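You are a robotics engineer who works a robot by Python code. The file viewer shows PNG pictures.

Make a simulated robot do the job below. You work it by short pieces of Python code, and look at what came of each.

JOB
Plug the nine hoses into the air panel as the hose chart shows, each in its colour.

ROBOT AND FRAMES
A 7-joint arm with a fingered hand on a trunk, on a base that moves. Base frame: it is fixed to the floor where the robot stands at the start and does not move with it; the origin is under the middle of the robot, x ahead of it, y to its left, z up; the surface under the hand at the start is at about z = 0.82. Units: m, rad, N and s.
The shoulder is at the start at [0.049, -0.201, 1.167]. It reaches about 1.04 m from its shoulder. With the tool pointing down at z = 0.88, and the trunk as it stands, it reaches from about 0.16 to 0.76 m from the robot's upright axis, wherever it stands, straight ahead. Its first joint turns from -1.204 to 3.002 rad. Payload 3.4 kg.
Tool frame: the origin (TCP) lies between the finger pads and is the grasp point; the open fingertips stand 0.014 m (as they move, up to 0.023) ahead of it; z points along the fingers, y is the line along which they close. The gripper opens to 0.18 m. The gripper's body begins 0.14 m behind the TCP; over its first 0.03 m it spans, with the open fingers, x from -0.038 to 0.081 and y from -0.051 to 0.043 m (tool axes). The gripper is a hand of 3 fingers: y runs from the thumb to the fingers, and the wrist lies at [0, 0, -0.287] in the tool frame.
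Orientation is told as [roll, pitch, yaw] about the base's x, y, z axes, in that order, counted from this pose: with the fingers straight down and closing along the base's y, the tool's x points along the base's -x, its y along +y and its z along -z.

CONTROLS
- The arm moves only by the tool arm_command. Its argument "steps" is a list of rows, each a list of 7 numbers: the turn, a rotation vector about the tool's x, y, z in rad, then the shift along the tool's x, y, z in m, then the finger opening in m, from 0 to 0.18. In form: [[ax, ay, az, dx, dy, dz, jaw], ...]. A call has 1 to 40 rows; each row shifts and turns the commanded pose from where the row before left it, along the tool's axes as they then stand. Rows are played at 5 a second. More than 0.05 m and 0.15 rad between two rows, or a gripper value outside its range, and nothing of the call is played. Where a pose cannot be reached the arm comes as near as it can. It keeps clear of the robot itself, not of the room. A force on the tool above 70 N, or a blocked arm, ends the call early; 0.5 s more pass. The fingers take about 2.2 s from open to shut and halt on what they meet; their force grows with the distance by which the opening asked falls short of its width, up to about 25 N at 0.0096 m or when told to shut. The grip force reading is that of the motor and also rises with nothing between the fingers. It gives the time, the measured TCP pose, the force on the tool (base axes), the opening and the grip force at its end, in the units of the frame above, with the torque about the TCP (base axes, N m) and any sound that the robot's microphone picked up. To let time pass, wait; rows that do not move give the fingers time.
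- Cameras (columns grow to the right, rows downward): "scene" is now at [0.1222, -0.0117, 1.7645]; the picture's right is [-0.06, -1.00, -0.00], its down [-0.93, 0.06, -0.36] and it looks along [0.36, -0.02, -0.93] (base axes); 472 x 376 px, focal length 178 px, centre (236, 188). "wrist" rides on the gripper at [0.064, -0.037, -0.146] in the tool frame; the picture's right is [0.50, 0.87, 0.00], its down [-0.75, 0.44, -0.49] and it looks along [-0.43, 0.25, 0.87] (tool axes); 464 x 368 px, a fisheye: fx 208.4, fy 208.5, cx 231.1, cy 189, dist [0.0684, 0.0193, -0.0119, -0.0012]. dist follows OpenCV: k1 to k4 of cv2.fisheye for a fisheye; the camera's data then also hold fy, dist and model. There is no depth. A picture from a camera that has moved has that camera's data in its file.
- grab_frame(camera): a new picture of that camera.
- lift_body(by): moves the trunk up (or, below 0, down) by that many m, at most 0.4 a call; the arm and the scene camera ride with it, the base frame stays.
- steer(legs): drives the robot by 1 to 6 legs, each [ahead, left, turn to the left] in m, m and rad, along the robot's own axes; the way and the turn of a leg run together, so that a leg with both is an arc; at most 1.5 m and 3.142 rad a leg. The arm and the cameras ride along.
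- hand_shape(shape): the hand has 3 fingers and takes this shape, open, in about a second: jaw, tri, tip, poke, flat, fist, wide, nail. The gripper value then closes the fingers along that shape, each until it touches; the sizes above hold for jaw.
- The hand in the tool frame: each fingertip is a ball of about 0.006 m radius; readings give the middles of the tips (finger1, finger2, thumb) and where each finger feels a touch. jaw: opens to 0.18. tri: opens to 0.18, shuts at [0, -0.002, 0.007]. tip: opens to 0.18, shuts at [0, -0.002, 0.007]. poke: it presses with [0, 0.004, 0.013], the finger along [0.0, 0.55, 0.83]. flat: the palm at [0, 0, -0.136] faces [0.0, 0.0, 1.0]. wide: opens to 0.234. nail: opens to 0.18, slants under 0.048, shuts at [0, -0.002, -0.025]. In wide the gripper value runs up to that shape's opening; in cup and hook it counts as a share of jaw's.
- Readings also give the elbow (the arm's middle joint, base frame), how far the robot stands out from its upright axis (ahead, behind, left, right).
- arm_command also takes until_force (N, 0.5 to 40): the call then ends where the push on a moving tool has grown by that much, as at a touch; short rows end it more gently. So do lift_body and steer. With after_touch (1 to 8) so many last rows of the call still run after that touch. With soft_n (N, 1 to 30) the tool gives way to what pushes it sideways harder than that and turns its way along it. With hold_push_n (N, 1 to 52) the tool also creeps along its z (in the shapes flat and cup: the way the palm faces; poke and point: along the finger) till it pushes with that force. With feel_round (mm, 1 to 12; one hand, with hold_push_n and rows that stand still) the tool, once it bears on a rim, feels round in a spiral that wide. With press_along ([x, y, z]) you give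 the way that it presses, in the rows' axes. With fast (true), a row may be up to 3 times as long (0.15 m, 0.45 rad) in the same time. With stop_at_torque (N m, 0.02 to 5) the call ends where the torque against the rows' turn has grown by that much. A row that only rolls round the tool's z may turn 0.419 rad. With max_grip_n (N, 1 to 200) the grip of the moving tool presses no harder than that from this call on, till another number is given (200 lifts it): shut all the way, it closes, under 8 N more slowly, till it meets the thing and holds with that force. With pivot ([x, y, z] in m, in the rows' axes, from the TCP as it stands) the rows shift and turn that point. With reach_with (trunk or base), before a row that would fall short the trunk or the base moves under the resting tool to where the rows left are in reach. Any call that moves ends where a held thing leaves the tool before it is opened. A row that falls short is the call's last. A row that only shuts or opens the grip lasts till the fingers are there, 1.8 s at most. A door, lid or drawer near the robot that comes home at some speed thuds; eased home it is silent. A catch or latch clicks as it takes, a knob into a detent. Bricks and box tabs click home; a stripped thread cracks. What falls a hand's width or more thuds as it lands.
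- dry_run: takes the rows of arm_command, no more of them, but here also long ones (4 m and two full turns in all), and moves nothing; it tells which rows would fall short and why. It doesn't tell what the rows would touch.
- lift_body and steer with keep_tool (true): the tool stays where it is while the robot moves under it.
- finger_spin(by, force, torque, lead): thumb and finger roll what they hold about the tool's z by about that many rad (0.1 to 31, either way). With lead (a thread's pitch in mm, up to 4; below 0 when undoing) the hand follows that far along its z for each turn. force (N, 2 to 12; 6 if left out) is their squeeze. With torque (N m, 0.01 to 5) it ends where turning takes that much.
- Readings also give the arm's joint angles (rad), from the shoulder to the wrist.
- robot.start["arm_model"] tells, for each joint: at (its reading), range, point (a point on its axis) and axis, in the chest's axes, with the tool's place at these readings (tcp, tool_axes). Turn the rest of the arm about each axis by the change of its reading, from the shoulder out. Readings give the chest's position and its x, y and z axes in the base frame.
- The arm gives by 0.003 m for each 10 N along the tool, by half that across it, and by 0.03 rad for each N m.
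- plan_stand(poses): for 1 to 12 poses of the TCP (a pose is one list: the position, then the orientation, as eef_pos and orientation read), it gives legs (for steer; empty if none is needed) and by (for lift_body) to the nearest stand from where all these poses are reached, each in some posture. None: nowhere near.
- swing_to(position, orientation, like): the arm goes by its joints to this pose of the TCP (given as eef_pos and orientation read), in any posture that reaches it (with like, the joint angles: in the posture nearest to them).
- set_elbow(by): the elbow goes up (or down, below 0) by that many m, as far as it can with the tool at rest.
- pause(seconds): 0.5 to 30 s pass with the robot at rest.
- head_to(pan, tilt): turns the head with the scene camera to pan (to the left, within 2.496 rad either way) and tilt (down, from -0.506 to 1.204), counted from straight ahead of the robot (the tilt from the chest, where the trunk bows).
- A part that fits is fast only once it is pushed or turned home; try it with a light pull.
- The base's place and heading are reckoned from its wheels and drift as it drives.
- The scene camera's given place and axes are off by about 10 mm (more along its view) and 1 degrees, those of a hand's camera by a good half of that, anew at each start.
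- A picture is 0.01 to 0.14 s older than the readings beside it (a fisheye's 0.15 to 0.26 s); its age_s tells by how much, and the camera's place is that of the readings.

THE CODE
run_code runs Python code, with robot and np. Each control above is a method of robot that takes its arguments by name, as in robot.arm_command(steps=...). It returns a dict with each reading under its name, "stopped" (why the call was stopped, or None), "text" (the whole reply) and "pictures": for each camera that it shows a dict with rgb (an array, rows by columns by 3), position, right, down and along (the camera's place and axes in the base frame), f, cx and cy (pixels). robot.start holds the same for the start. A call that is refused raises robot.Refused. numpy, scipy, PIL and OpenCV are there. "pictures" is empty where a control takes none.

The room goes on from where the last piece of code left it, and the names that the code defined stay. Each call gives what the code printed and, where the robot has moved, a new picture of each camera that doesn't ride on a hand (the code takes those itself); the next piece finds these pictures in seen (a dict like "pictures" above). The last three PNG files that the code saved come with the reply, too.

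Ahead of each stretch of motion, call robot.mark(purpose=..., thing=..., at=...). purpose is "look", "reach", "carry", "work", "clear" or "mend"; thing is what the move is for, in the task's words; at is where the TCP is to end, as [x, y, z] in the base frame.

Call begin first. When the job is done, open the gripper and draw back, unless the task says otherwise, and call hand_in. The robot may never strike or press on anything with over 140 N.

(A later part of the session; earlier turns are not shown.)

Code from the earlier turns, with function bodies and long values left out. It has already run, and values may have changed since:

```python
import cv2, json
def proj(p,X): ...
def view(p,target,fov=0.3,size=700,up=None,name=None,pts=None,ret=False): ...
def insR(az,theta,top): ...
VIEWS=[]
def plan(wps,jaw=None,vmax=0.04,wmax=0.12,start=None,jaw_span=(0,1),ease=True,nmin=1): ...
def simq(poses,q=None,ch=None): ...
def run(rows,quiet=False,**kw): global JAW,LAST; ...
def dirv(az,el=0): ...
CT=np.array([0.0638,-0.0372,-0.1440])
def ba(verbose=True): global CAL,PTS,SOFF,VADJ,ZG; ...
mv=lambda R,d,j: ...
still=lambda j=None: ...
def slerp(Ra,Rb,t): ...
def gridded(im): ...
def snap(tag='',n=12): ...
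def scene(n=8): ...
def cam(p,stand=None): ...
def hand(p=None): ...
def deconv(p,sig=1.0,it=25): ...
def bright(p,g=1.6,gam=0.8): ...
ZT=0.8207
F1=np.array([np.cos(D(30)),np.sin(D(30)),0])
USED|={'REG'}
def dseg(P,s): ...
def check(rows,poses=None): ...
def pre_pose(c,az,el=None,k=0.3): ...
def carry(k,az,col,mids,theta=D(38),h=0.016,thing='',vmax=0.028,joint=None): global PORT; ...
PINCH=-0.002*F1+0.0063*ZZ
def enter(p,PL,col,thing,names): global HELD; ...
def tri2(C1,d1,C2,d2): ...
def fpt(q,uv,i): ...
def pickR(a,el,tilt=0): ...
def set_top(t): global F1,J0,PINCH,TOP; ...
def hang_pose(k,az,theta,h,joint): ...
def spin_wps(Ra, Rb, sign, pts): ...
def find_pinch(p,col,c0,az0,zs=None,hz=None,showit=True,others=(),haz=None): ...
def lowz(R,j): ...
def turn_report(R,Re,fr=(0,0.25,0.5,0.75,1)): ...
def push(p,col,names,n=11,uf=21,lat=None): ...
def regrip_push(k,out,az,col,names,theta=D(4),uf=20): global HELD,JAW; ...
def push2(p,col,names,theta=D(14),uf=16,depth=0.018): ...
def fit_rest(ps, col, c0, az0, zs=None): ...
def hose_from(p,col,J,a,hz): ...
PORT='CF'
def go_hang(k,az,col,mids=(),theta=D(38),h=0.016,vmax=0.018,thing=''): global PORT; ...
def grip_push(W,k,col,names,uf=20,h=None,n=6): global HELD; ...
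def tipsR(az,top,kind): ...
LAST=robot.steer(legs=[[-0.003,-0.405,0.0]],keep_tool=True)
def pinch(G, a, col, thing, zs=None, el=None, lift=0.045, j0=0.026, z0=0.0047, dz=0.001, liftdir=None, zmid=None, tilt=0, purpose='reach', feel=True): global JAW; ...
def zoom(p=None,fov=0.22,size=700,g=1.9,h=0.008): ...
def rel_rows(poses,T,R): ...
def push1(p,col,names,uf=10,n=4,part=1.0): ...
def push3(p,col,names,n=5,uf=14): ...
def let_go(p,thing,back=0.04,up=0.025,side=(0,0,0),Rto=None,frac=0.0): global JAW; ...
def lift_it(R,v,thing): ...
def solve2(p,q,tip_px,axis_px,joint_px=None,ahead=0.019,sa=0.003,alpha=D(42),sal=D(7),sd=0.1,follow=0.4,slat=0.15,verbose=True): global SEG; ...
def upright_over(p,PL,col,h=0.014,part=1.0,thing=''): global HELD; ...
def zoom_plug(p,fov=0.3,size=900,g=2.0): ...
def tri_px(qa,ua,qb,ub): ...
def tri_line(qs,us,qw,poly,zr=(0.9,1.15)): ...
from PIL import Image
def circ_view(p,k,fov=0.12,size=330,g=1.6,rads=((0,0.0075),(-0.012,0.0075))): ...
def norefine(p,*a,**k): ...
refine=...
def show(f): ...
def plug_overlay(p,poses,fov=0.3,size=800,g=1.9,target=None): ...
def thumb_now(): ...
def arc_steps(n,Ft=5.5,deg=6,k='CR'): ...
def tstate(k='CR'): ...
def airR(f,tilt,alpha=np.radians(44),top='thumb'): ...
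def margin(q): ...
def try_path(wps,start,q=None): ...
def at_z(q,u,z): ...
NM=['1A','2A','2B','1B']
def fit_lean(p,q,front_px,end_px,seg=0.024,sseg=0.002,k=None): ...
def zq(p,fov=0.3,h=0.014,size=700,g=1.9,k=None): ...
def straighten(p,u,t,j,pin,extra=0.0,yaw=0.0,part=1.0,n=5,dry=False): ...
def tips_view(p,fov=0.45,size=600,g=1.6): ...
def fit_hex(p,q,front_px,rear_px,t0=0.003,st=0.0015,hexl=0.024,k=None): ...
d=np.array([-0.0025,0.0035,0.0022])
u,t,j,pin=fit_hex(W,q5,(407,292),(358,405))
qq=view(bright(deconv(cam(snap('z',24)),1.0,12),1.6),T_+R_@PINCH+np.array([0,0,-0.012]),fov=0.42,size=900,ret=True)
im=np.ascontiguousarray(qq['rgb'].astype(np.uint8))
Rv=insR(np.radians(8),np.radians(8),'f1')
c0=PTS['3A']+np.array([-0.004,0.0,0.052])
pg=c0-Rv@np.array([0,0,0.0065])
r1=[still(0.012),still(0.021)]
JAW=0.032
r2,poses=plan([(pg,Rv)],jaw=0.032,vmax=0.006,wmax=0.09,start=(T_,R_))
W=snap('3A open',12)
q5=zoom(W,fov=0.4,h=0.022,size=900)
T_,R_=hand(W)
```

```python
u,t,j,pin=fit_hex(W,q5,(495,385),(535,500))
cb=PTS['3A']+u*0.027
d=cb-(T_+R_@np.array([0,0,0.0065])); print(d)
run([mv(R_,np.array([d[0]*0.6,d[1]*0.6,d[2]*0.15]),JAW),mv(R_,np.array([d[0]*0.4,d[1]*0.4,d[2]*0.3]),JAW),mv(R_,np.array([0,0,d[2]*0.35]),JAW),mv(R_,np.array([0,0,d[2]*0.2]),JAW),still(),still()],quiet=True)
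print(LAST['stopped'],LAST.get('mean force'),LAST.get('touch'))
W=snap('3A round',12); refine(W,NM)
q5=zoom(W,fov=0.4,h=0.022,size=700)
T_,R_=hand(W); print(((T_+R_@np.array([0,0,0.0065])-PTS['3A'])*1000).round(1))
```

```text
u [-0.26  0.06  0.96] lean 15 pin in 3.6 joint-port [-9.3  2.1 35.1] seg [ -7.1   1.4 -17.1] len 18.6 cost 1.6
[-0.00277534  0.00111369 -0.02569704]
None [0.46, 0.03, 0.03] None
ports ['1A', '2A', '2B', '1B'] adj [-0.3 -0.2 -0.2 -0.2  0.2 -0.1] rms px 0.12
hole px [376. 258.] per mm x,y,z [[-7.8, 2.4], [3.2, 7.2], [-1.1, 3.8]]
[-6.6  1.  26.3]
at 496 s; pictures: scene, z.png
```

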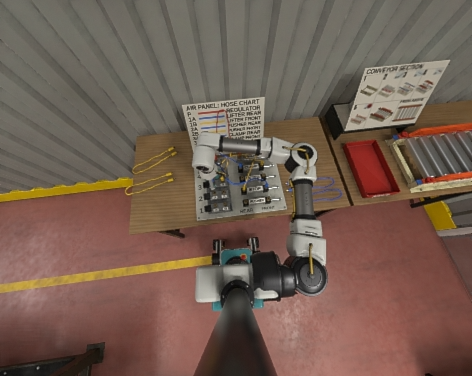

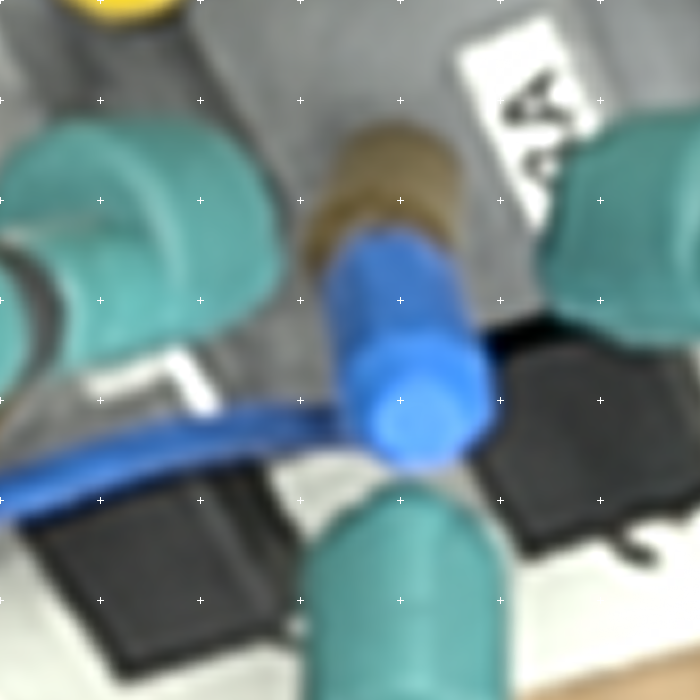

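```python
W=grip_push(W,'3A','b',NM,uf=24,h=0.025,n=10)
print(USED)
q5=zoom(W,fov=0.4,h=0.016,size=700)
```

```text
None [0.0, -0.1, 0.0] 0.0177 25.0 None
None [-1.7, 1.0, 12.1] 0.0184 24.8 HEARD snap
axis-port [-0.3  0.7 11. ]
{'3A', 'REG', '4A', 'SR', 'CR', 'P', '3B', 'CF', '4B', 'SF'}
hole px [368. 275.] per mm x,y,z [[-8.5, 2.5], [3.3, 7.7], [-1.0, 4.4]]
at 501 s; pictures: scene, a.png, z.png
```

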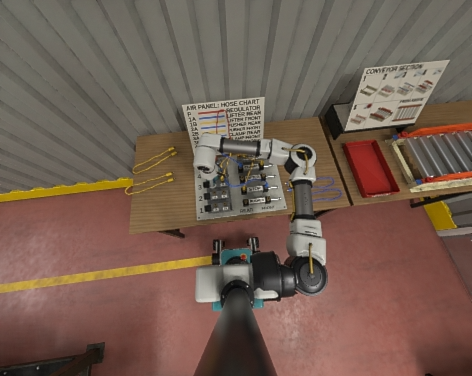

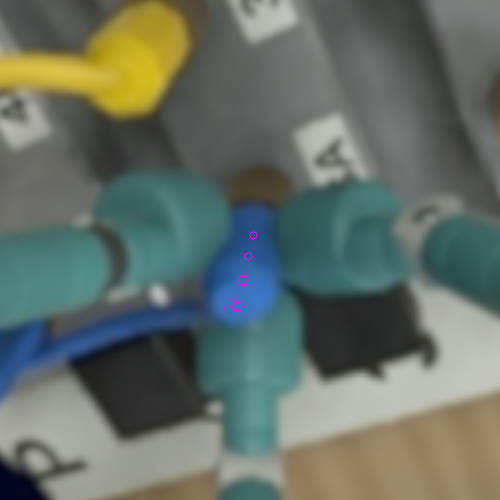

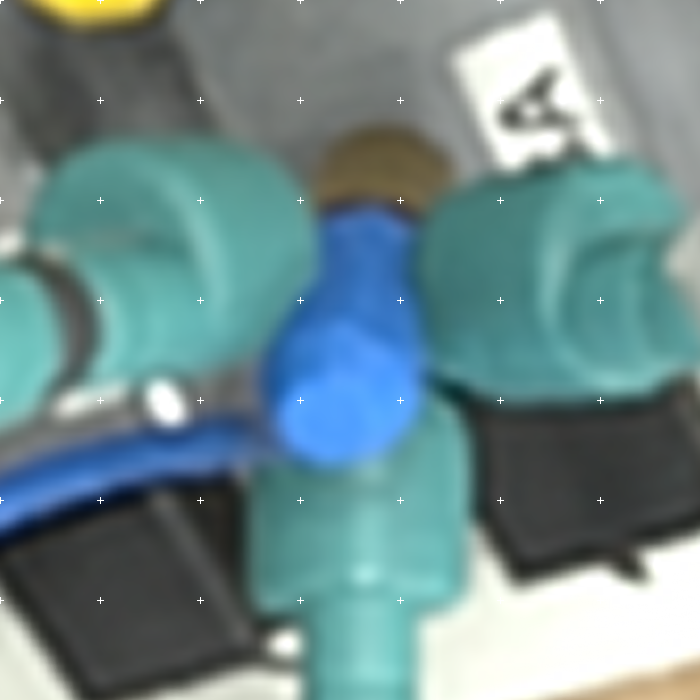

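```python
T_,R_=hand(W)
set_top('thumb')
Vp=[v for v in VIEWS if v.get('tag')=='pre'][-1]
qv=view(bright(cam(Vp),1.5),[0.52,-0.30,0.828],fov=0.5,size=800,up=(1,0,0),ret=True)
im=np.ascontiguousarray(qv['rgb'].astype(np.uint8))
for c_ in [(0.528,-0.287),(0.570,-0.287),(0.455,-0.315),(0.494,-0.315)]:
    uu=proj(qv,np.array([*c_,ZT+0.007])); cv2.circle(im,(int(uu[0]),int(uu[1])),4,(255,0,0),-1)
Image.fromarray(gridded(im)).save('b.png')
show(find_pinch); show(let_go); show(spin_wps)
pre,Rg=pre_pose([0.528,-0.287,ZT+0.007],np.radians(93))
print(pre)
wps=[(T_+np.array([0,0,0.04]),R_),(T_+np.array([-0.012,0.0,0.12]),R_),(np.array([0.56,0.09,1.10]),slerp(R_,Rg,0.12)),(np.array([0.55,-0.1,1.11]),slerp(R_,Rg,0.5)),(np.array([0.55,-0.27,1.02]),slerp(R_,Rg,0.85)),(pre+[0,0,0.02],slerp(R_,Rg,0.98)),(pre,Rg)]
rows,poses=plan(wps,jaw=0.036,vmax=0.04,wmax=0.135,start=(T_,R_))
check(rows,poses)
print([np.round(q_,2).tolist() for q_,_ in simq(poses)[::5]])
```

```text
find_pinch
6: zs pop_jump_if_not_none:to L1 ZT jump_forward:to L2 zs =>('zs', 'zs') 0.007 + =>z cam p call1 =>q
7: fit_flat q L1 others ('col', 'c0') ('az0', 'z') ('z',) call5 unpack_sequence =>('x', 'cost') np .array x 0 binary_subscr x 1 binary_subscr z L3 call1 =>c dirv x 2 binary_subscr call1 =>('d', 'c') d JL PINL - BL 2 / - * - =>J
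8: haz pop_jump_if_not_none:to L3 x 2 binary_subscr jump_forward:to L4 haz =>a hz pop_jump_if_none:to L5 hz jump_forward:to L6 zs 0.0055 + =>('hz', 'J') L1 =>pts
9: range 4 call1 get_iter for_iter:to L13 =>i
10: pts -1 binary_subscr dirv a call1 i 0 compare_op:bool(==) pop_jump_if_false:to L8 0.012 jump_forward:to L9 0.006 * - =>X hz X 2 =>None ridge ('q', 'col') X a hz call5 =>X
11: np .linalg .norm X call1 0.1 compare_op:bool(<) pop_jump_if_false:to L10 print 'hose hidden at' i call2 pts -1 binary_subscr dirv a call1 0.006 * - =>X
12: pts .append X call1 pts 0 binary_subscr X - =>v i 0 compare_op:bool(>) pop_jump_if_false:to L11 np .arctan2 v 1 binary_subscr v 0 binary_subscr call2 jump_forward:to L12 a =>a jump_backward:to L7
9: end_for
13: np .array pts call1 =>pts pts 0 binary_subscr pts -1 binary_subscr - =>v np .arctan2 v 1 binary_subscr v 0 binary_subscr call2 =>a pts 2 binary_subscr dirv a call1 J pts 2 binary_subscr - dirv a call1 @ BEHIND - 0.0045 - * + =>G
14: print 'plug' c .round 4 call1 'az %.0f hose az %.0f' np .degrees x 2 binary_subscr call1 np .degrees a call1 T2 % 'pinch' G .round 4 call1 'cost' round cost 1 call2 call7
15: showit pop_jump_if_false:to L18
16: np .cross L0 (0, 0, 1.0) dirv a call1 call2 =>l (1, -1) get_iter s swap L0 swap get_iter for_iter:to L15 =>s G s l * 0.016 * + dirv a call1 0.003 * - L0 (0, 0, 0.002) + 0.0064 T2 list_append jump_backward:to L14 end_for =>f =>s
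17: Image .fromarray overlay ('q', 'c') d T2 L1 G 0.6 560 pts get_iter X swap L0 swap get_iter for_iter:to L17 =>X X 0.001 T2 list_append jump_backward:to L16 end_for swap =>X G 0.003 T2 L1 + f + 1.2 ('target', 'fov', 'size', 'pts', 'g') call7 call1 .save 'a.png' call1
18: G a T2 return_value
None: swap
16: swap =>s reraise
None: swap
17: swap =>X reraise
let_go
3: hand p call1 unpack_sequence =>('T', 'R') max 0 LAST .get 'mean force' call1 copy pop_jump_if_true:to L1 LAST 'contact_force' binary_subscr 2 binary_subscr call2 0.0003 * =>fz
4: mv R 0 0 fz 0.001 + L3 0.022 call3 mv ('R', 'R') None None build_slice 2 T2 binary_subscr unary_negative 0.005 * L0 (0, 0, 0.002) + 0.036 call3 L2 =>r1 0.036 =>JAW T L0 (0, 0, 0.003) + R None None build_slice 2 T2 binary_subscr 0.005 * - =>T1
5: ('T1', 'R') None None build_slice 2 T2 binary_subscr back * - 0 0 up L3 + np .array side call1 + =>('a', 'Rto') pop_jump_if_not_none:to L2 R jump_forward:to L3 slerp ('R', 'Rto') frac call3 =>Rn
6: plan ('T1', 'R') None None build_slice 2 T2 binary_subscr back * 0.55 * - 0 0 up 0.3 * L3 + slerp ('R', 'Rn') 0.2 call3 T2 ('a', 'Rn') T2 L2 ('T1', 'R') T2 0.022 0.12 ('start', 'vmax', 'wmax') call4 unpack_sequence =>('rows', '_')
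7: check ('r1', 'rows') + call1 pop_jump_if_true:to L4 return_const:None
8: robot .mark 'clear' ('thing', 'a') get_iter v swap L0 swap get_iter for_iter:to L6 =>v float v call1 list_append jump_backward:to L5 end_for swap =>v ('purpose', 'thing', 'at') call3 run ('r1', 'rows') + still call0 L1 2 * + True ('quiet',) call2 print LAST 'stopped' binary_subscr LAST 'eef_pos' binary_subscr LAST .get 'heard' call1 LAST 'joint angles' binary_subscr call4
9: snap 'released' 8 call2 =>W refine W call1 W return_value
None: swap
8: swap =>v reraise
spin_wps
31: Ra None None build_slice 2 T2 binary_subscr Rb None None build_slice 2 T2 binary_subscr =>('zb', 'za') np .cross ('za', 'zb') call2 =>ax np .arctan2 np .linalg .norm ax call1 ('za', 'zb') @ call2 =>('ang', 'ax') np .linalg .norm ax call1 1e-12 + / =>ax
32: Rot .from_rotvec ('ax', 'ang') * call1 .as_matrix call0 Ra @ .T Rb @ =>M np .arctan2 M (1, 0) binary_subscr M (0, 0) binary_subscr call2 =>roll
33: sign pop_jump_if_false:to L1 np .sign roll call1 sign compare_op:bool(!=) pop_jump_if_false:to L1 ('roll', 'sign') 2 * np .pi * += =>roll
34: print 'roll' round roll 2 call2 call2
35: pts get_iter m swap L0 swap get_iter for_iter:to L3 =>m np .array m None 3 binary_slice float call2 Rot .from_rotvec ('ax', 'ang') * m 3 binary_subscr * call1 .as_matrix call0 Ra @ Rz ('roll', 'm') 3 binary_subscr * call1 @ T2 list_append jump_backward:to L2 end_for swap =>m return_value
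None: swap
35: swap =>m reraise
[ 0.54867351 -0.31575982  0.88061285]
25 every row is in reach | model: end [ 1.29  1.46 -1.48  1.53 -0.92  1.35 -1.72] err 0.0000
[[1.68, 0.25, -1.55, 1.65, -1.67, 1.54, 2.3], [2.07, 0.37, -1.55, 1.73, -1.34, 1.56, 2.06], [2.05, 0.89, -1.48, 2.04, -1.34, 1.44, 1.24], [1.82, 1.37, -1.37, 2.0, -1.15, 1.38, 0.05], [1.52, 1.52, -1.42, 1.7, -0.95, 1.41, -1.18]]
at 501 s; pictures: scene, b.png
```

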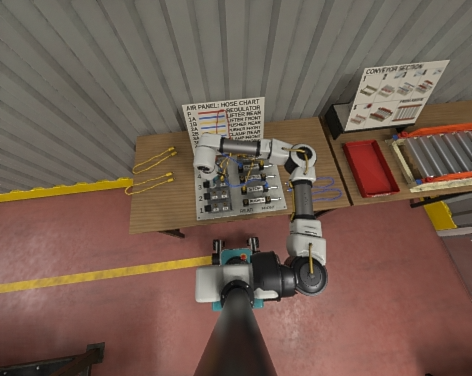

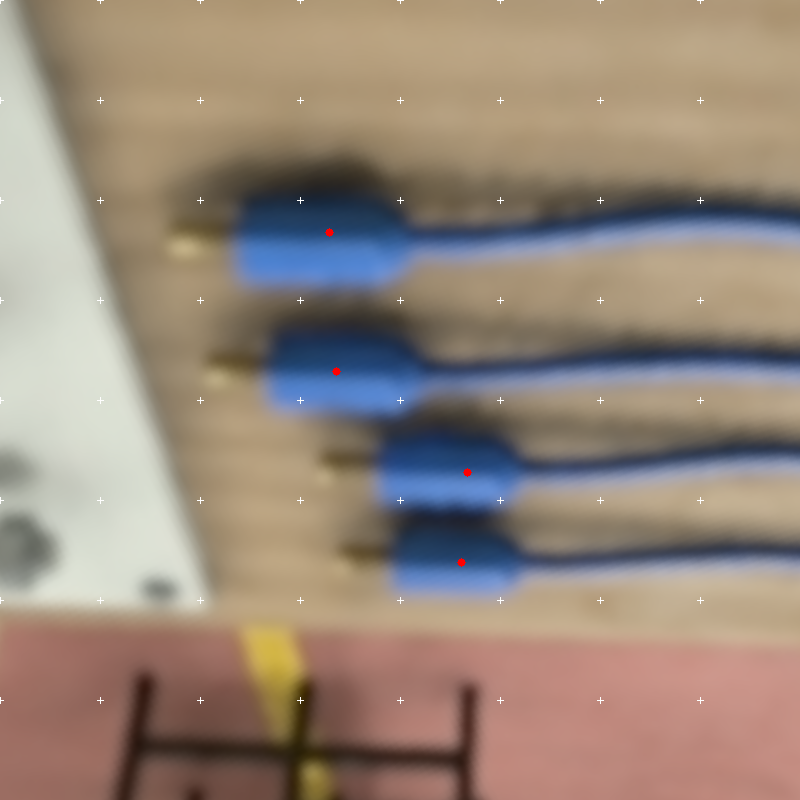

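```python
robot.mark(purpose='clear',thing='blue hose at 3A',at=[float(x) for x in T_+[-0.012,0,0.12]])
r1=[mv(R_,np.array([0,0,0.004]),0.024),mv(R_,np.array([0,0,0.003]),0.034)]
JAW=0.034
T1=T_+np.array([0,0,0.007])
wps[0]=(T_+np.array([-0.001,0,0.045]),R_)
rows,poses=plan(wps,jaw=0.04,vmax=0.04,wmax=0.135,start=(T1,R_))
if check(r1+rows):
    run(r1+rows[:5],quiet=True); print(LAST['stopped'],LAST['contact_force'])
    if not LAST['stopped']:
        robot.mark(purpose='reach',thing='blue hose for LIFTER REAR',at=[float(x) for x in pre])
        run(rows[5:]+[still(0.04)]*2,quiet=True); print(LAST['stopped'],LAST['eef_pos'],LAST['joint angles'])
        W=snap('pre',12); refine(W)
        G,a=find_pinch(W,'b',[0.527,-0.289],np.radians(93),others=[([0.568,-0.285],np.radians(93)),([0.496,-0.309],np.radians(93))] if False else ())
S=scene()
view(bright(cam(S),1.3),[0.6,0.0,0.93],fov=0.6,size=900,up=(1,0,0),name='b.png')
```

```text
27 every row is in reach
None [0.3, -0.1, 0.5]
None [0.5495, -0.317, 0.8769] [1.014, 1.454, -1.15, 1.564, -0.976, 1.372, -1.665]
ports ['PF'] adj [ 0.4  0.7  0.7  1.2  0.2 -0.9] rms px 0.1
plug [ 0.5287 -0.2902  0.8277] az 94 hose az 93 pinch [ 0.5301 -0.3212  0.8262] cost 14.1
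at 507 s; pictures: scene, a.png, b.png
```

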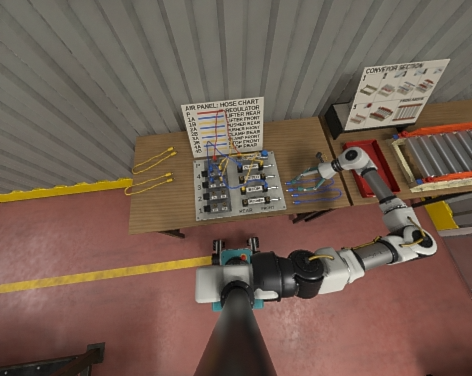

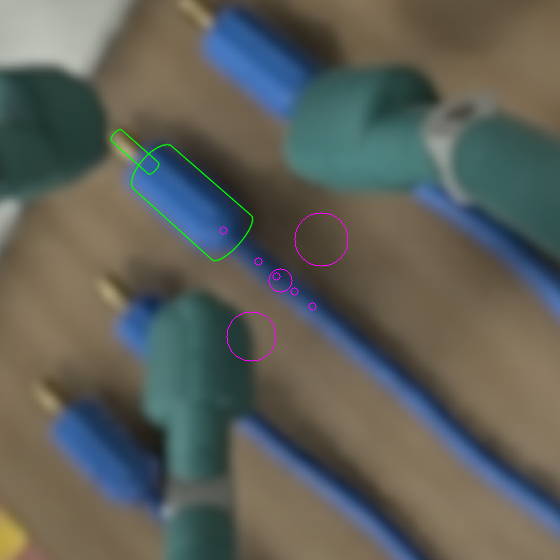

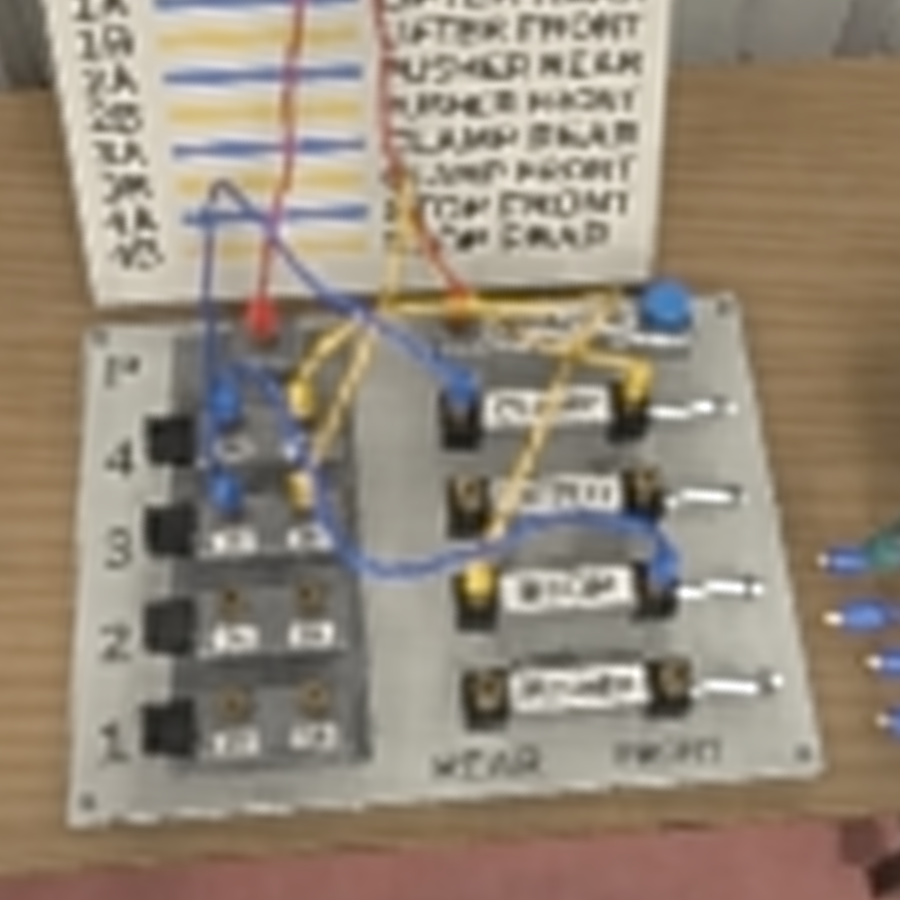

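```python
G=np.array(G)-0.0008*dirv(a)+np.array([0.0005,0,0])
ok=pinch(G,a,'b','blue hose for LIFTER REAR',j0=0.024)
print(ok)
if ok:
    T_,R_=hand()
    J0=F1*0.0155+np.array([0,0,0.024])
    for hd in (-40,-55,-70):
        pe,Re=hang_pose('LR',np.radians(hd),np.radians(43),0.016,J0)
        wps=[(np.array(m[:3]),slerp(R_,Re,m[3])) for m in [(0.535,-0.30,0.965,0.14),(0.55,-0.225,1.07,0.5),(0.575,-0.11,1.105,0.85),(0.59,-0.025,1.06,1.0)]]+[(pe,Re),(pe-[0,0,0.04],Re)]
        rows,poses=plan(wps,start=(T_,R_),vmax=0.028,wmax=0.11); print(hd,end=' '); check(rows,poses); print('  cam',(pe+Re@CT).round(3))
```

```text
9 every row is in reach
None touch [0.21, -1.3, 5.09] z 0.8383 0.8365
None w 0.0146 grip 5.0 F [1.0, -3.1, 9.6] [[0.0086, 0.0045, 0.0056], [-0.0071, 0.004, 0.0061], [-0.0001, -0.0135, 0.0064]] 523.7
False
at 524 s; pictures: scene
```

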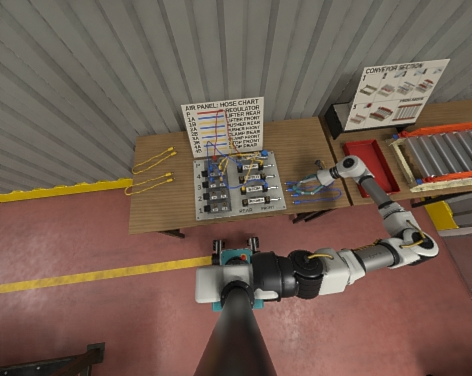

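```python
W=snap('stall',12)
print(LAST.get('touch'),LAST['contact_force'],LAST['eef_pos'])
T_,R_=hand(W)
for t_ in LAST['fingertips']: print((T_+R_@np.array(t_)).round(4))
if LAST.get('touch'):
    for t_ in LAST['touch']:
        if t_ is not None: print('touch',(T_+R_@np.array(t_)).round(4))
Image.fromarray(tips_view(W,fov=0.7,size=900)).save('a.png')
```

```text
[None, None, [0.0012, -0.0142, 0.0137]] [1.0, -3.1, 9.6] [0.5321, -0.3233, 0.8362]
[ 0.5402 -0.3232  0.829 ]
[ 0.5245 -0.3234  0.8289]
[ 0.5306 -0.3091  0.8396]
touch [ 0.5317 -0.304   0.8343]
at 527 s; pictures: a.png
```

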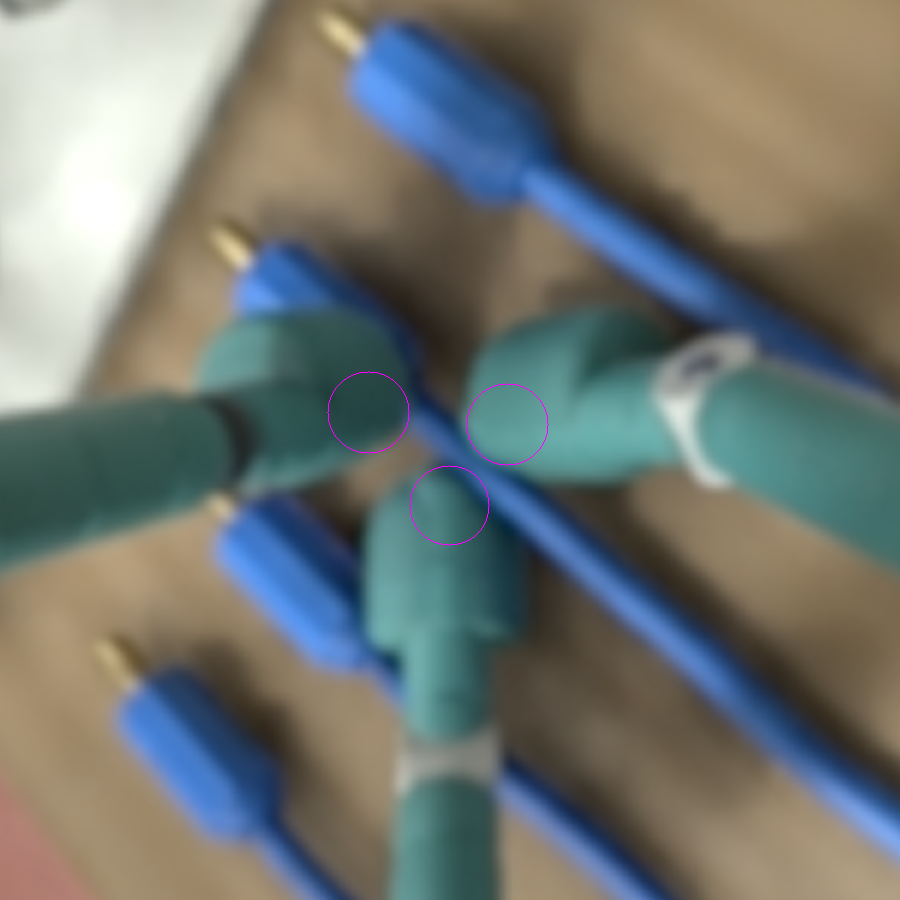

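```python
robot.mark(purpose='mend',thing='blue hose for LIFTER REAR',at=[float(x) for x in T_-0.004*dirv(a)])
dl=lowz(R_,0.021)-lowz(R_,0.007); print('low change',dl)
run([mv(R_,np.array([0,0,0.002]),0.021),mv(R_,-0.004*dirv(a)+np.array([-0.0005,0,0.0005]),0.021),mv(R_,np.array([0,0,-0.001]),0.016),mv(R_,np.array([0,0,-0.001]),0.011),mv(R_,np.array([0,0,-0.0005]),0.007),still(0.003),still(0.003)],quiet=True)
print(LAST['stopped'],LAST['gripper_width'],LAST['grasp_force'],LAST['contact_force'],LAST['fingertips'],LAST.get('touch'))
if LAST['grasp_force']>15 and LAST['gripper_width']>0.008:
    lift_it(R_,np.array([0,0,0.045]),'blue hose to LIFTER REAR')
    W=snap('lifted',8); T_,R_=hand(W)
    J0=F1*0.0155+np.array([0,0,0.025])
    for hd in (-40,-55,-70):
        pe,Re=hang_pose('LR',np.radians(hd),np.radians(43),0.016,J0)
        wps=[(np.array(m[:3]),slerp(R_,Re,m[3])) for m in [(0.535,-0.30,0.965,0.14),(0.55,-0.225,1.07,0.5),(0.575,-0.11,1.105,0.85),(0.59,-0.025,1.06,1.0)]]+[(pe,Re),(pe-[0,0,0.04],Re)]
        rows,poses=plan(wps,start=(T_,R_),vmax=0.028,wmax=0.11); print(hd,end=' '); check(rows,poses); print('  cam',(pe+Re@CT).round(3))
```

```text
low change -0.00219072504504432
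None 0.0103 14.1 [-0.1, -0.8, 2.6] [[0.0055, 0.0022, 0.0064], [-0.0069, 0.0022, 0.0064], [0.0001, -0.0092, 0.0061]] None
at 529 s; pictures: scene
```

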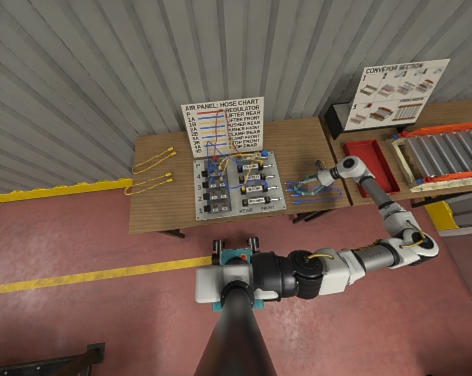

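```python
lift_it(R_,np.array([0,0,0.045]),'blue hose to LIFTER REAR')
W=snap('lifted',8); T_,R_=hand(W)
print(LAST['gripper_width'],LAST['grasp_force'],LAST['fingertips'])
Image.fromarray(tips_view(W,fov=0.7,size=700)).save('a.png')
J0=F1*0.0155+np.array([0,0,0.025])
for hd in (-40,-55,-70):
    pe,Re=hang_pose('LR',np.radians(hd),np.radians(43),0.016,J0)
    wps=[(np.array(m[:3]),slerp(R_,Re,m[3])) for m in [(0.535,-0.30,0.965,0.14),(0.55,-0.225,1.07,0.5),(0.575,-0.11,1.105,0.85),(0.59,-0.025,1.06,1.0)]]+[(pe,Re),(pe-[0,0,0.04],Re)]
    rows,poses=plan(wps,start=(T_,R_),vmax=0.028,wmax=0.11); print(hd,end=' '); check(rows,poses); print('  cam',(pe+Re@CT).round(3))
```

```text
None w 0.0092 grip 25.4 [[0.0055, 0.0022, 0.0064], [-0.0069, 0.0022, 0.0064], [0.0002, -0.0034, 0.0036]] [1.009, 1.524, -1.155, 1.609, -0.935, 1.372, -1.702]
0.0092 25.4 [[0.0055, 0.0022, 0.0064], [-0.0069, 0.0022, 0.0064], [0.0002, -0.0034, 0.0036]]
-40 24 every row is in reach | model: end [ 2.15  0.12 -2.06  1.97 -1.75  1.59 -0.67] err 0.0000
  cam [0.538 0.114 1.047]
-55 24 every row is in reach | model: end [ 2.13  0.04 -2.09  1.79 -1.6   1.65 -0.57] err 0.0000
  cam [0.575 0.124 1.047]
-70 24 every row is in reach | model: end [ 2.1  -0.01 -2.13  1.61 -1.46  1.71 -0.49] err 0.0000
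  cam [0.613 0.125 1.047]
at 531 s; pictures: scene, a.png
```

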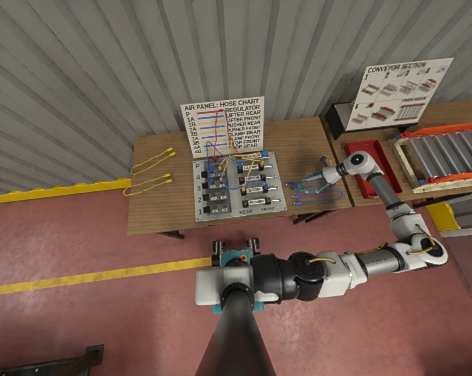

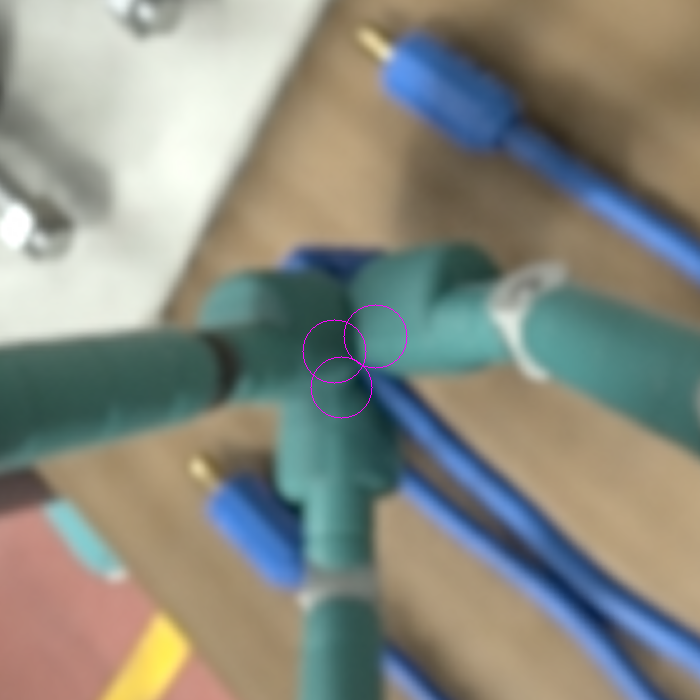

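```python
W_=carry('LR',np.radians(-68),'b',[(0.535,-0.30,0.965,0.14),(0.55,-0.225,1.07,0.5),(0.575,-0.11,1.105,0.85),(0.592,-0.02,1.06,1.0)],theta=np.radians(43),thing='blue hose to LIFTER REAR')
HELD=None
qz=zoom_plug(W_)
```

```text
22 every row is in reach | model: end [ 2.19  0.01 -2.11  1.64 -1.42  1.72 -0.55] err 0.0000
None w 0.0088 grip 24.9 F [0.57, 0.21, -0.74]
ports ['1B', '2B', 'LR', 'PF'] adj [ 0.1 -0.5  0.2 -2.  -0.9 -0.9] rms px 0.16
hole [280. 272.] expected ball [379. 378.] joint [676. 679.]
at 539 s; pictures: scene, s.png, z.png
```

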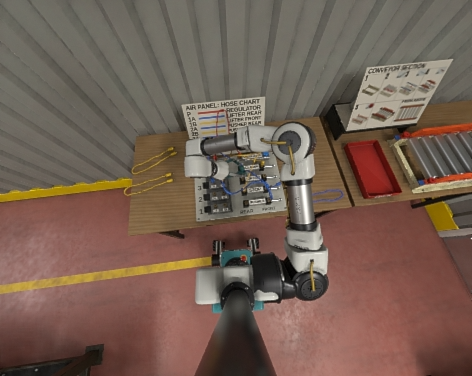

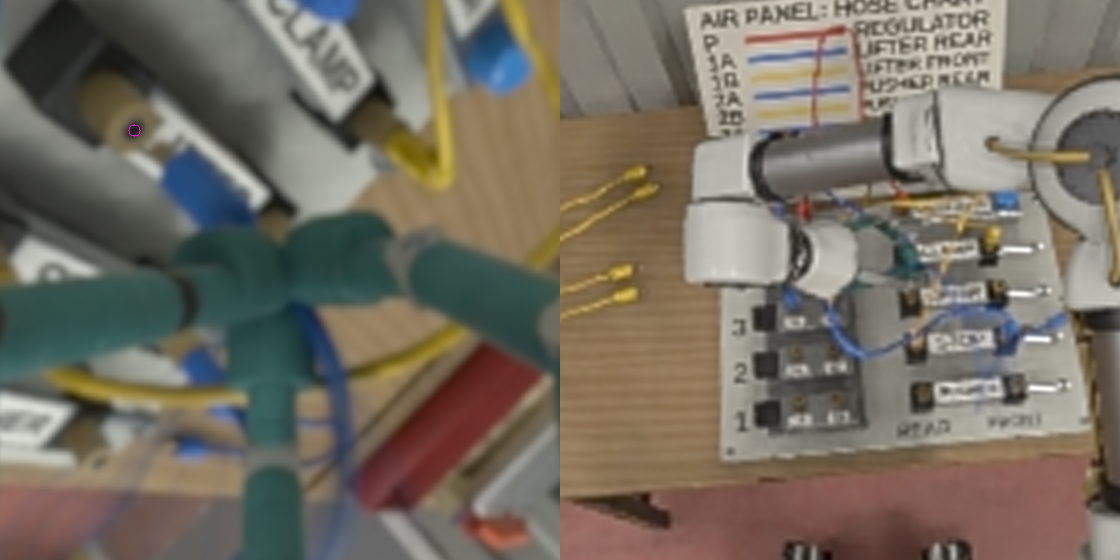

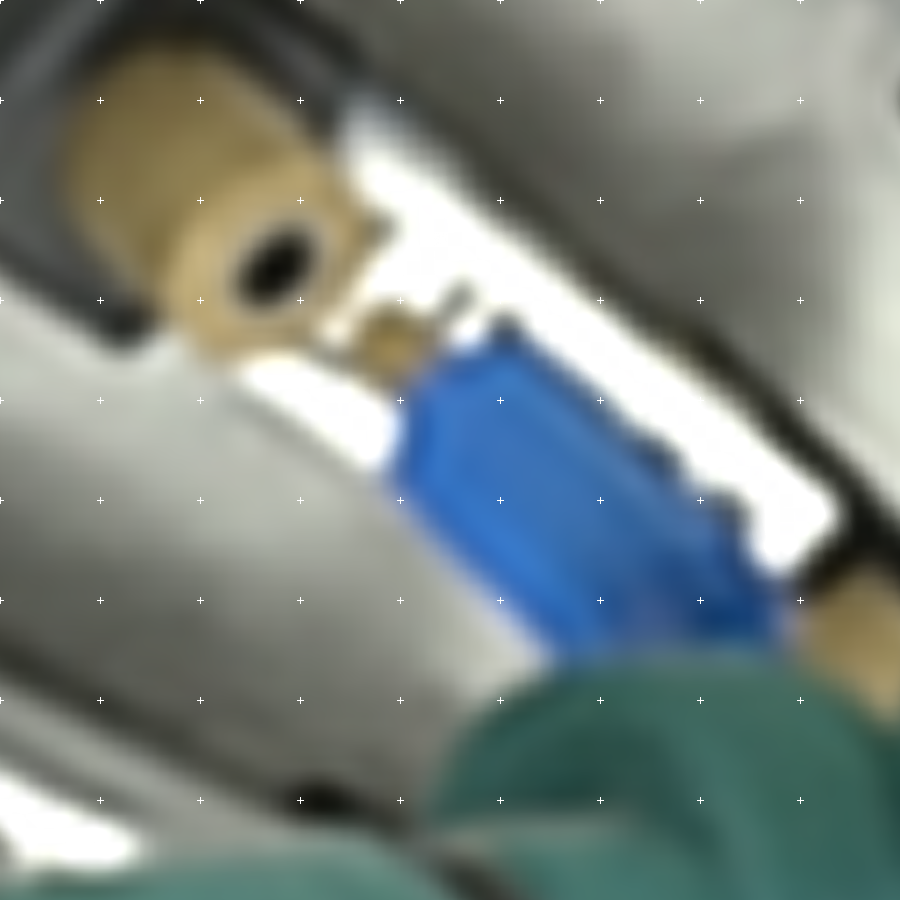

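```python
PL=solve2(W_,qz,(393,346),(670,629),ahead=0.0255,follow=0.3)
NM=['1B','2B','PF','PR']
W=enter(W_,PL,'b','blue hose into LIFTER REAR',NM)
q5=zoom(W,fov=0.3,h=0.014)
```

```text
seg 25.9 mm alpha 42 lat 0.07 seg dir [ 0.08  0.01 -1.  ] dir [ 0.013  0.018 -1.   ] tip-port [ 2.2  2.  14.2] sd [0.4 2.9 2.7] cost 0.3
None [0.1, -0.03, -0.36] 0.0088 25.1
if rigid: tip-port [ 0.1 -0.1 -3.6]
hole px [270. 270.] per mm x,y,z [[7.4, -7.8], [-5.6, -5.0], [5.5, 5.5]]
at 541 s; pictures: scene, a.png, z.png
```

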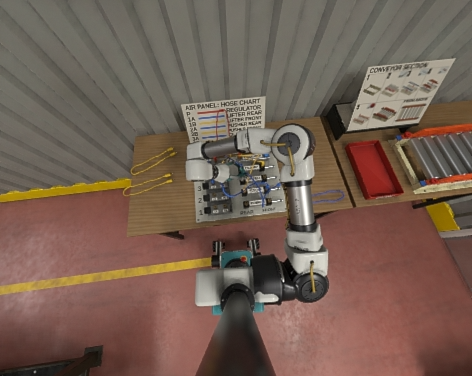

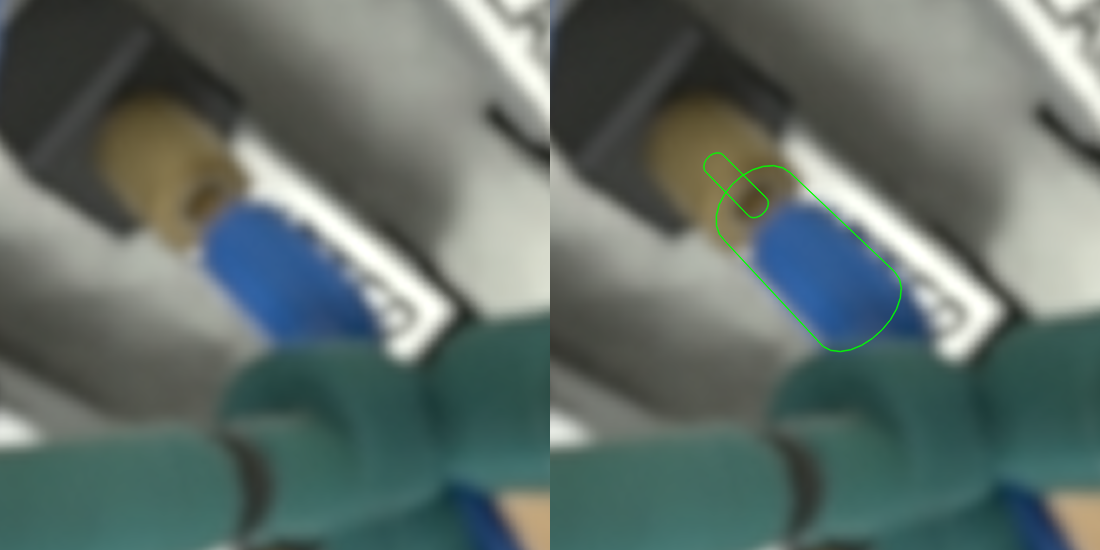

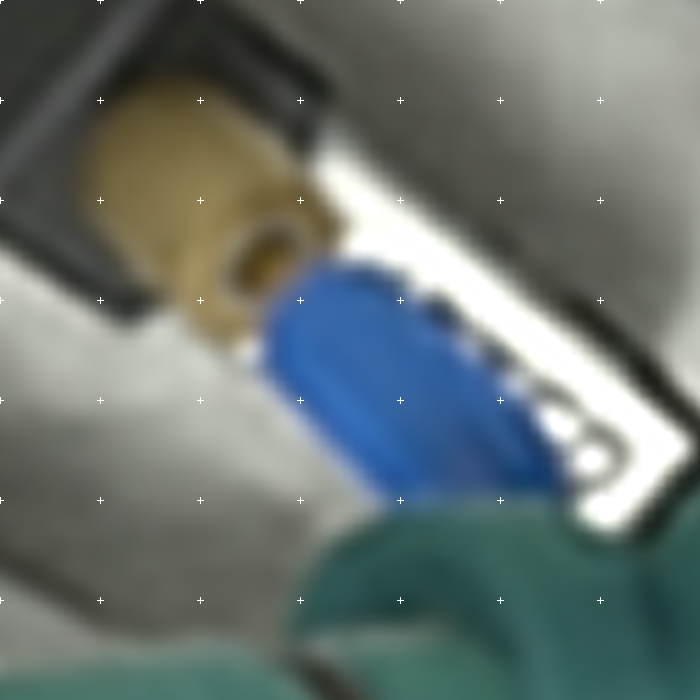

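```python
W=push1(W,'b',NM,n=5)
q5=zoom(W,fov=0.3,h=0.014)
```

```text
lean 2.4 [-2.4 -1.1 62.2]
8 every row is in reach
None [0.3, -0.1, 6.22] [-0.5, 1.0, 6.1] 0.0093 25.0 HEARD None
if rigid: tip-port [ -1.   -0.7 -15.4]
pinch-port [-0.9 -0.3 50.5] [[0.0053, 0.0028, 0.0059], [-0.0064, 0.0011, 0.0056], [0.0, -0.0023, 0.0026]]
hole px [267. 257.] per mm x,y,z [[7.9, -7.8], [-5.5, -4.8], [5.7, 6.4]]
at 543 s; pictures: scene, a.png, z.png
```

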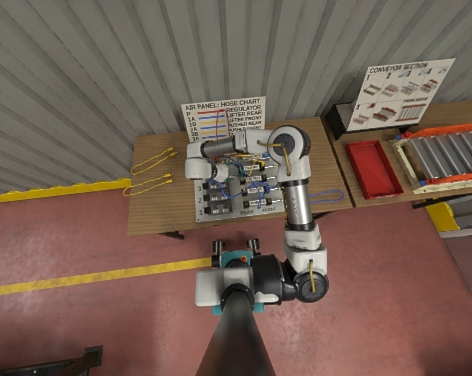

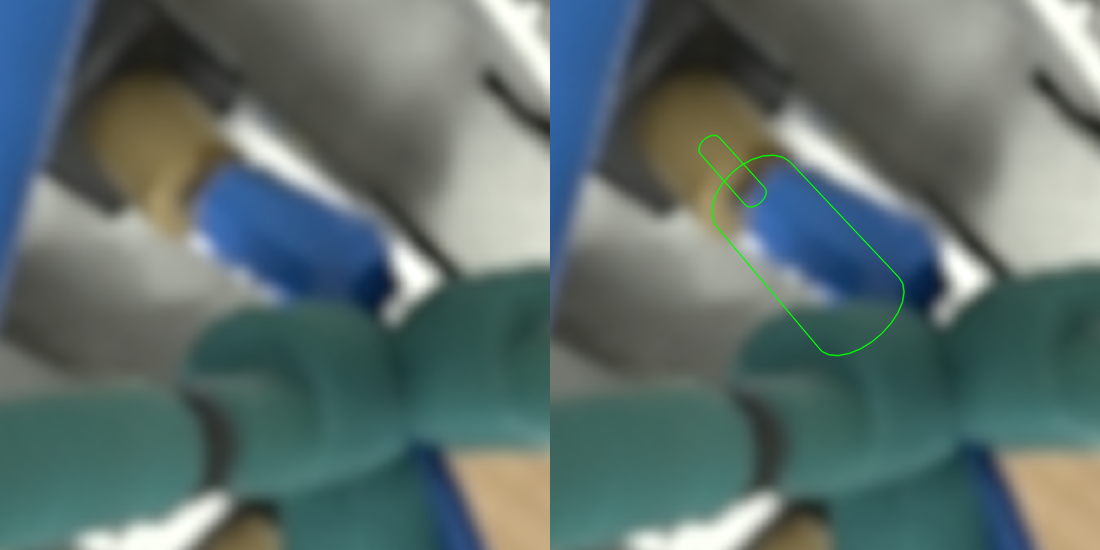

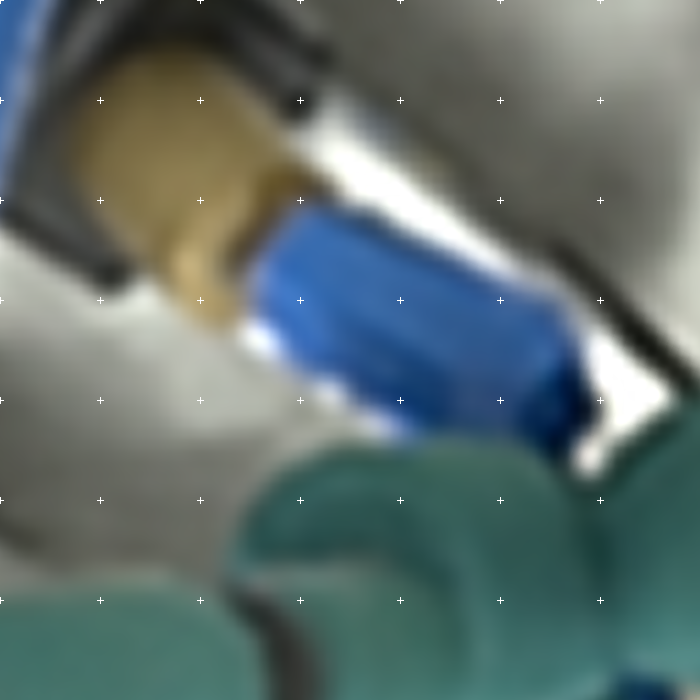

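```python
def stand_over(W,u,az,top,theta=np.radians(8),zc=0.052,part=0.5,jaw=0.032,thing=''):
    global JAW
    T_,R_=hand(W); P=PTS[PORT]
    Rv=insR(az,theta,top)
    c0=P+np.array([u[0]*0.035*part,u[1]*0.035*part,zc]); pg=c0-Rv@np.array([0,0,0.0065])
    F=np.array(LAST.get('mean force') or LAST['contact_force']); up=np.array([0,0,max(F[2],0)*0.0004+0.001])
    r1=[mv(R_,up,0.012)]
    r2,poses=plan([(pg,Rv)],vmax=0.006,wmax=0.11,start=(T_+up*0.3,R_))
    n=len(r2)
    for i,r in enumerate(r2): r[6]=float(0.016+(jaw-0.016)*min(1,(i//2*2+0)/(n*0.7)))
    r2[-1][6]=jaw
    if not check(r1+r2): return None
    robot.mark(purpose='reach',thing=thing,at=[float(x) for x in P+[0,0,0.026]])
    run(r1+r2+[still(jaw)]*2,quiet=True); JAW=jaw
    print(LAST['stopped'],LAST.get('mean force'),LAST['gripper_width'],LAST.get('touch'),LAST.get('heard'))
    W=snap(PORT+' open',12); refine(W,NM)
    T_,R_=hand(W); print('axis-port',((T_+R_@np.array([0,0,0.0065])-P)*1000).round(1))
    return W
def down_round(W,u,s=0.026):
    T_,R_=hand(W)
    d=PTS[PORT]+u*s-(T_+R_@np.array([0,0,0.0065]))
    run([mv(R_,np.array([d[0]*0.6,d[1]*0.6,d[2]*0.15]),JAW),mv(R_,np.array([d[0]*0.4,d[1]*0.4,d[2]*0.3]),JAW),mv(R_,np.array([0,0,d[2]*0.35]),JAW),mv(R_,np.array([0,0,d[2]*0.2]),JAW),still(),still()],quiet=True)
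    print(LAST['stopped'],LAST.get('mean force'),LAST.get('touch'))
    W=snap(PORT+' round',12); refine(W,NM)
    T_,R_=hand(W); print('axis-port',((T_+R_@np.array([0,0,0.0065])-PTS[PORT])*1000).round(1))
    return W
u,t,j,pin=fit_hex(W,q5,(292,275),(505,385),t0=0.007,st=0.002)
W=stand_over(W,u,np.radians(-80),'thumb',thing='blue plug at LIFTER REAR')
q5=zoom(W,fov=0.4,h=0.022,size=900)
```

```text
u [ 0.27 -0.03  0.96] lean 15 pin in 9.9 joint-port [ 8.  -0.9 29. ] seg [  8.9  -0.6 -21.5] len 23.3 cost 2.9
9 every row is in reach
None [0.26, 0.36, 0.01] 0.0312 None None
ports ['1B', '2B', 'PR'] adj [ 0.4 -0.  -0.4 -0.8 -0.6 -1.2] rms px 0.21
axis-port [ 5.  -1.2 52.7]
hole px [430. 354.] per mm x,y,z [[6.2, -7.2], [-7.6, -5.4], [0.9, 4.0]]
at 545 s; pictures: scene, z.png
```

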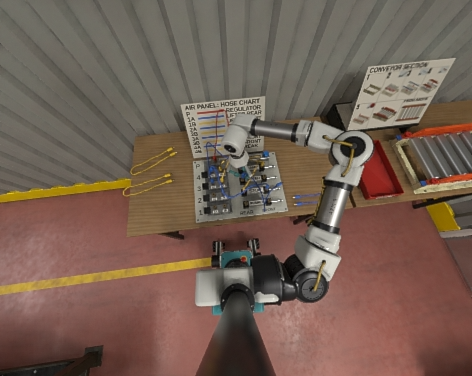

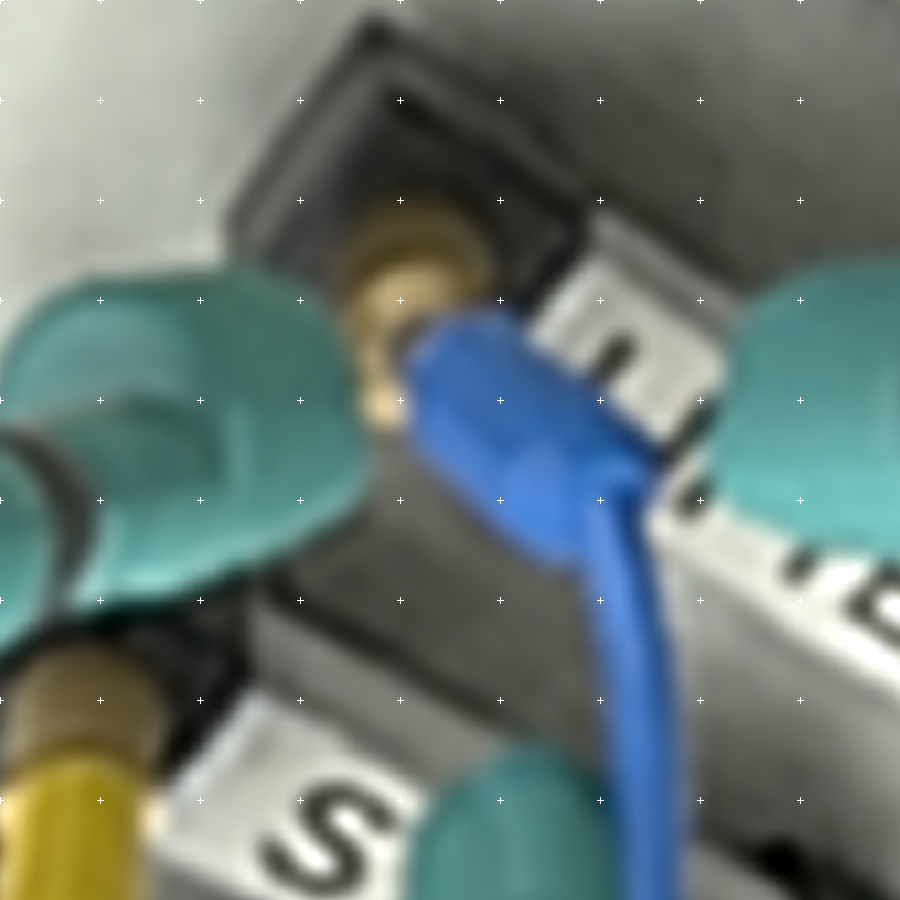

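```python
u,t,j,pin=fit_hex(W,q5,(470,380),(580,488),t0=0.006,st=0.002)
W=down_round(W,u,s=0.025)
q5=zoom(W,fov=0.4,h=0.022,size=700)
```

```text
u [ 0.22 -0.27  0.94] lean 20 pin in 5.8 joint-port [ 7.5 -9.2 32.1] seg [  2.1  -6.1 -21.1] len 22.1 cost 0.8
None [0.55, -0.06, 0.48] None
ports ['1B', '2B', 'PR'] adj [-0.2 -1.1  0.2 -1.7  0.5 -0.1] rms px 0.16
axis-port [ 5.7 -7.  23. ]
hole px [334. 253.] per mm x,y,z [[5.5, -6.2], [-6.8, -4.7], [0.7, 4.0]]
at 547 s; pictures: scene, z.png
```

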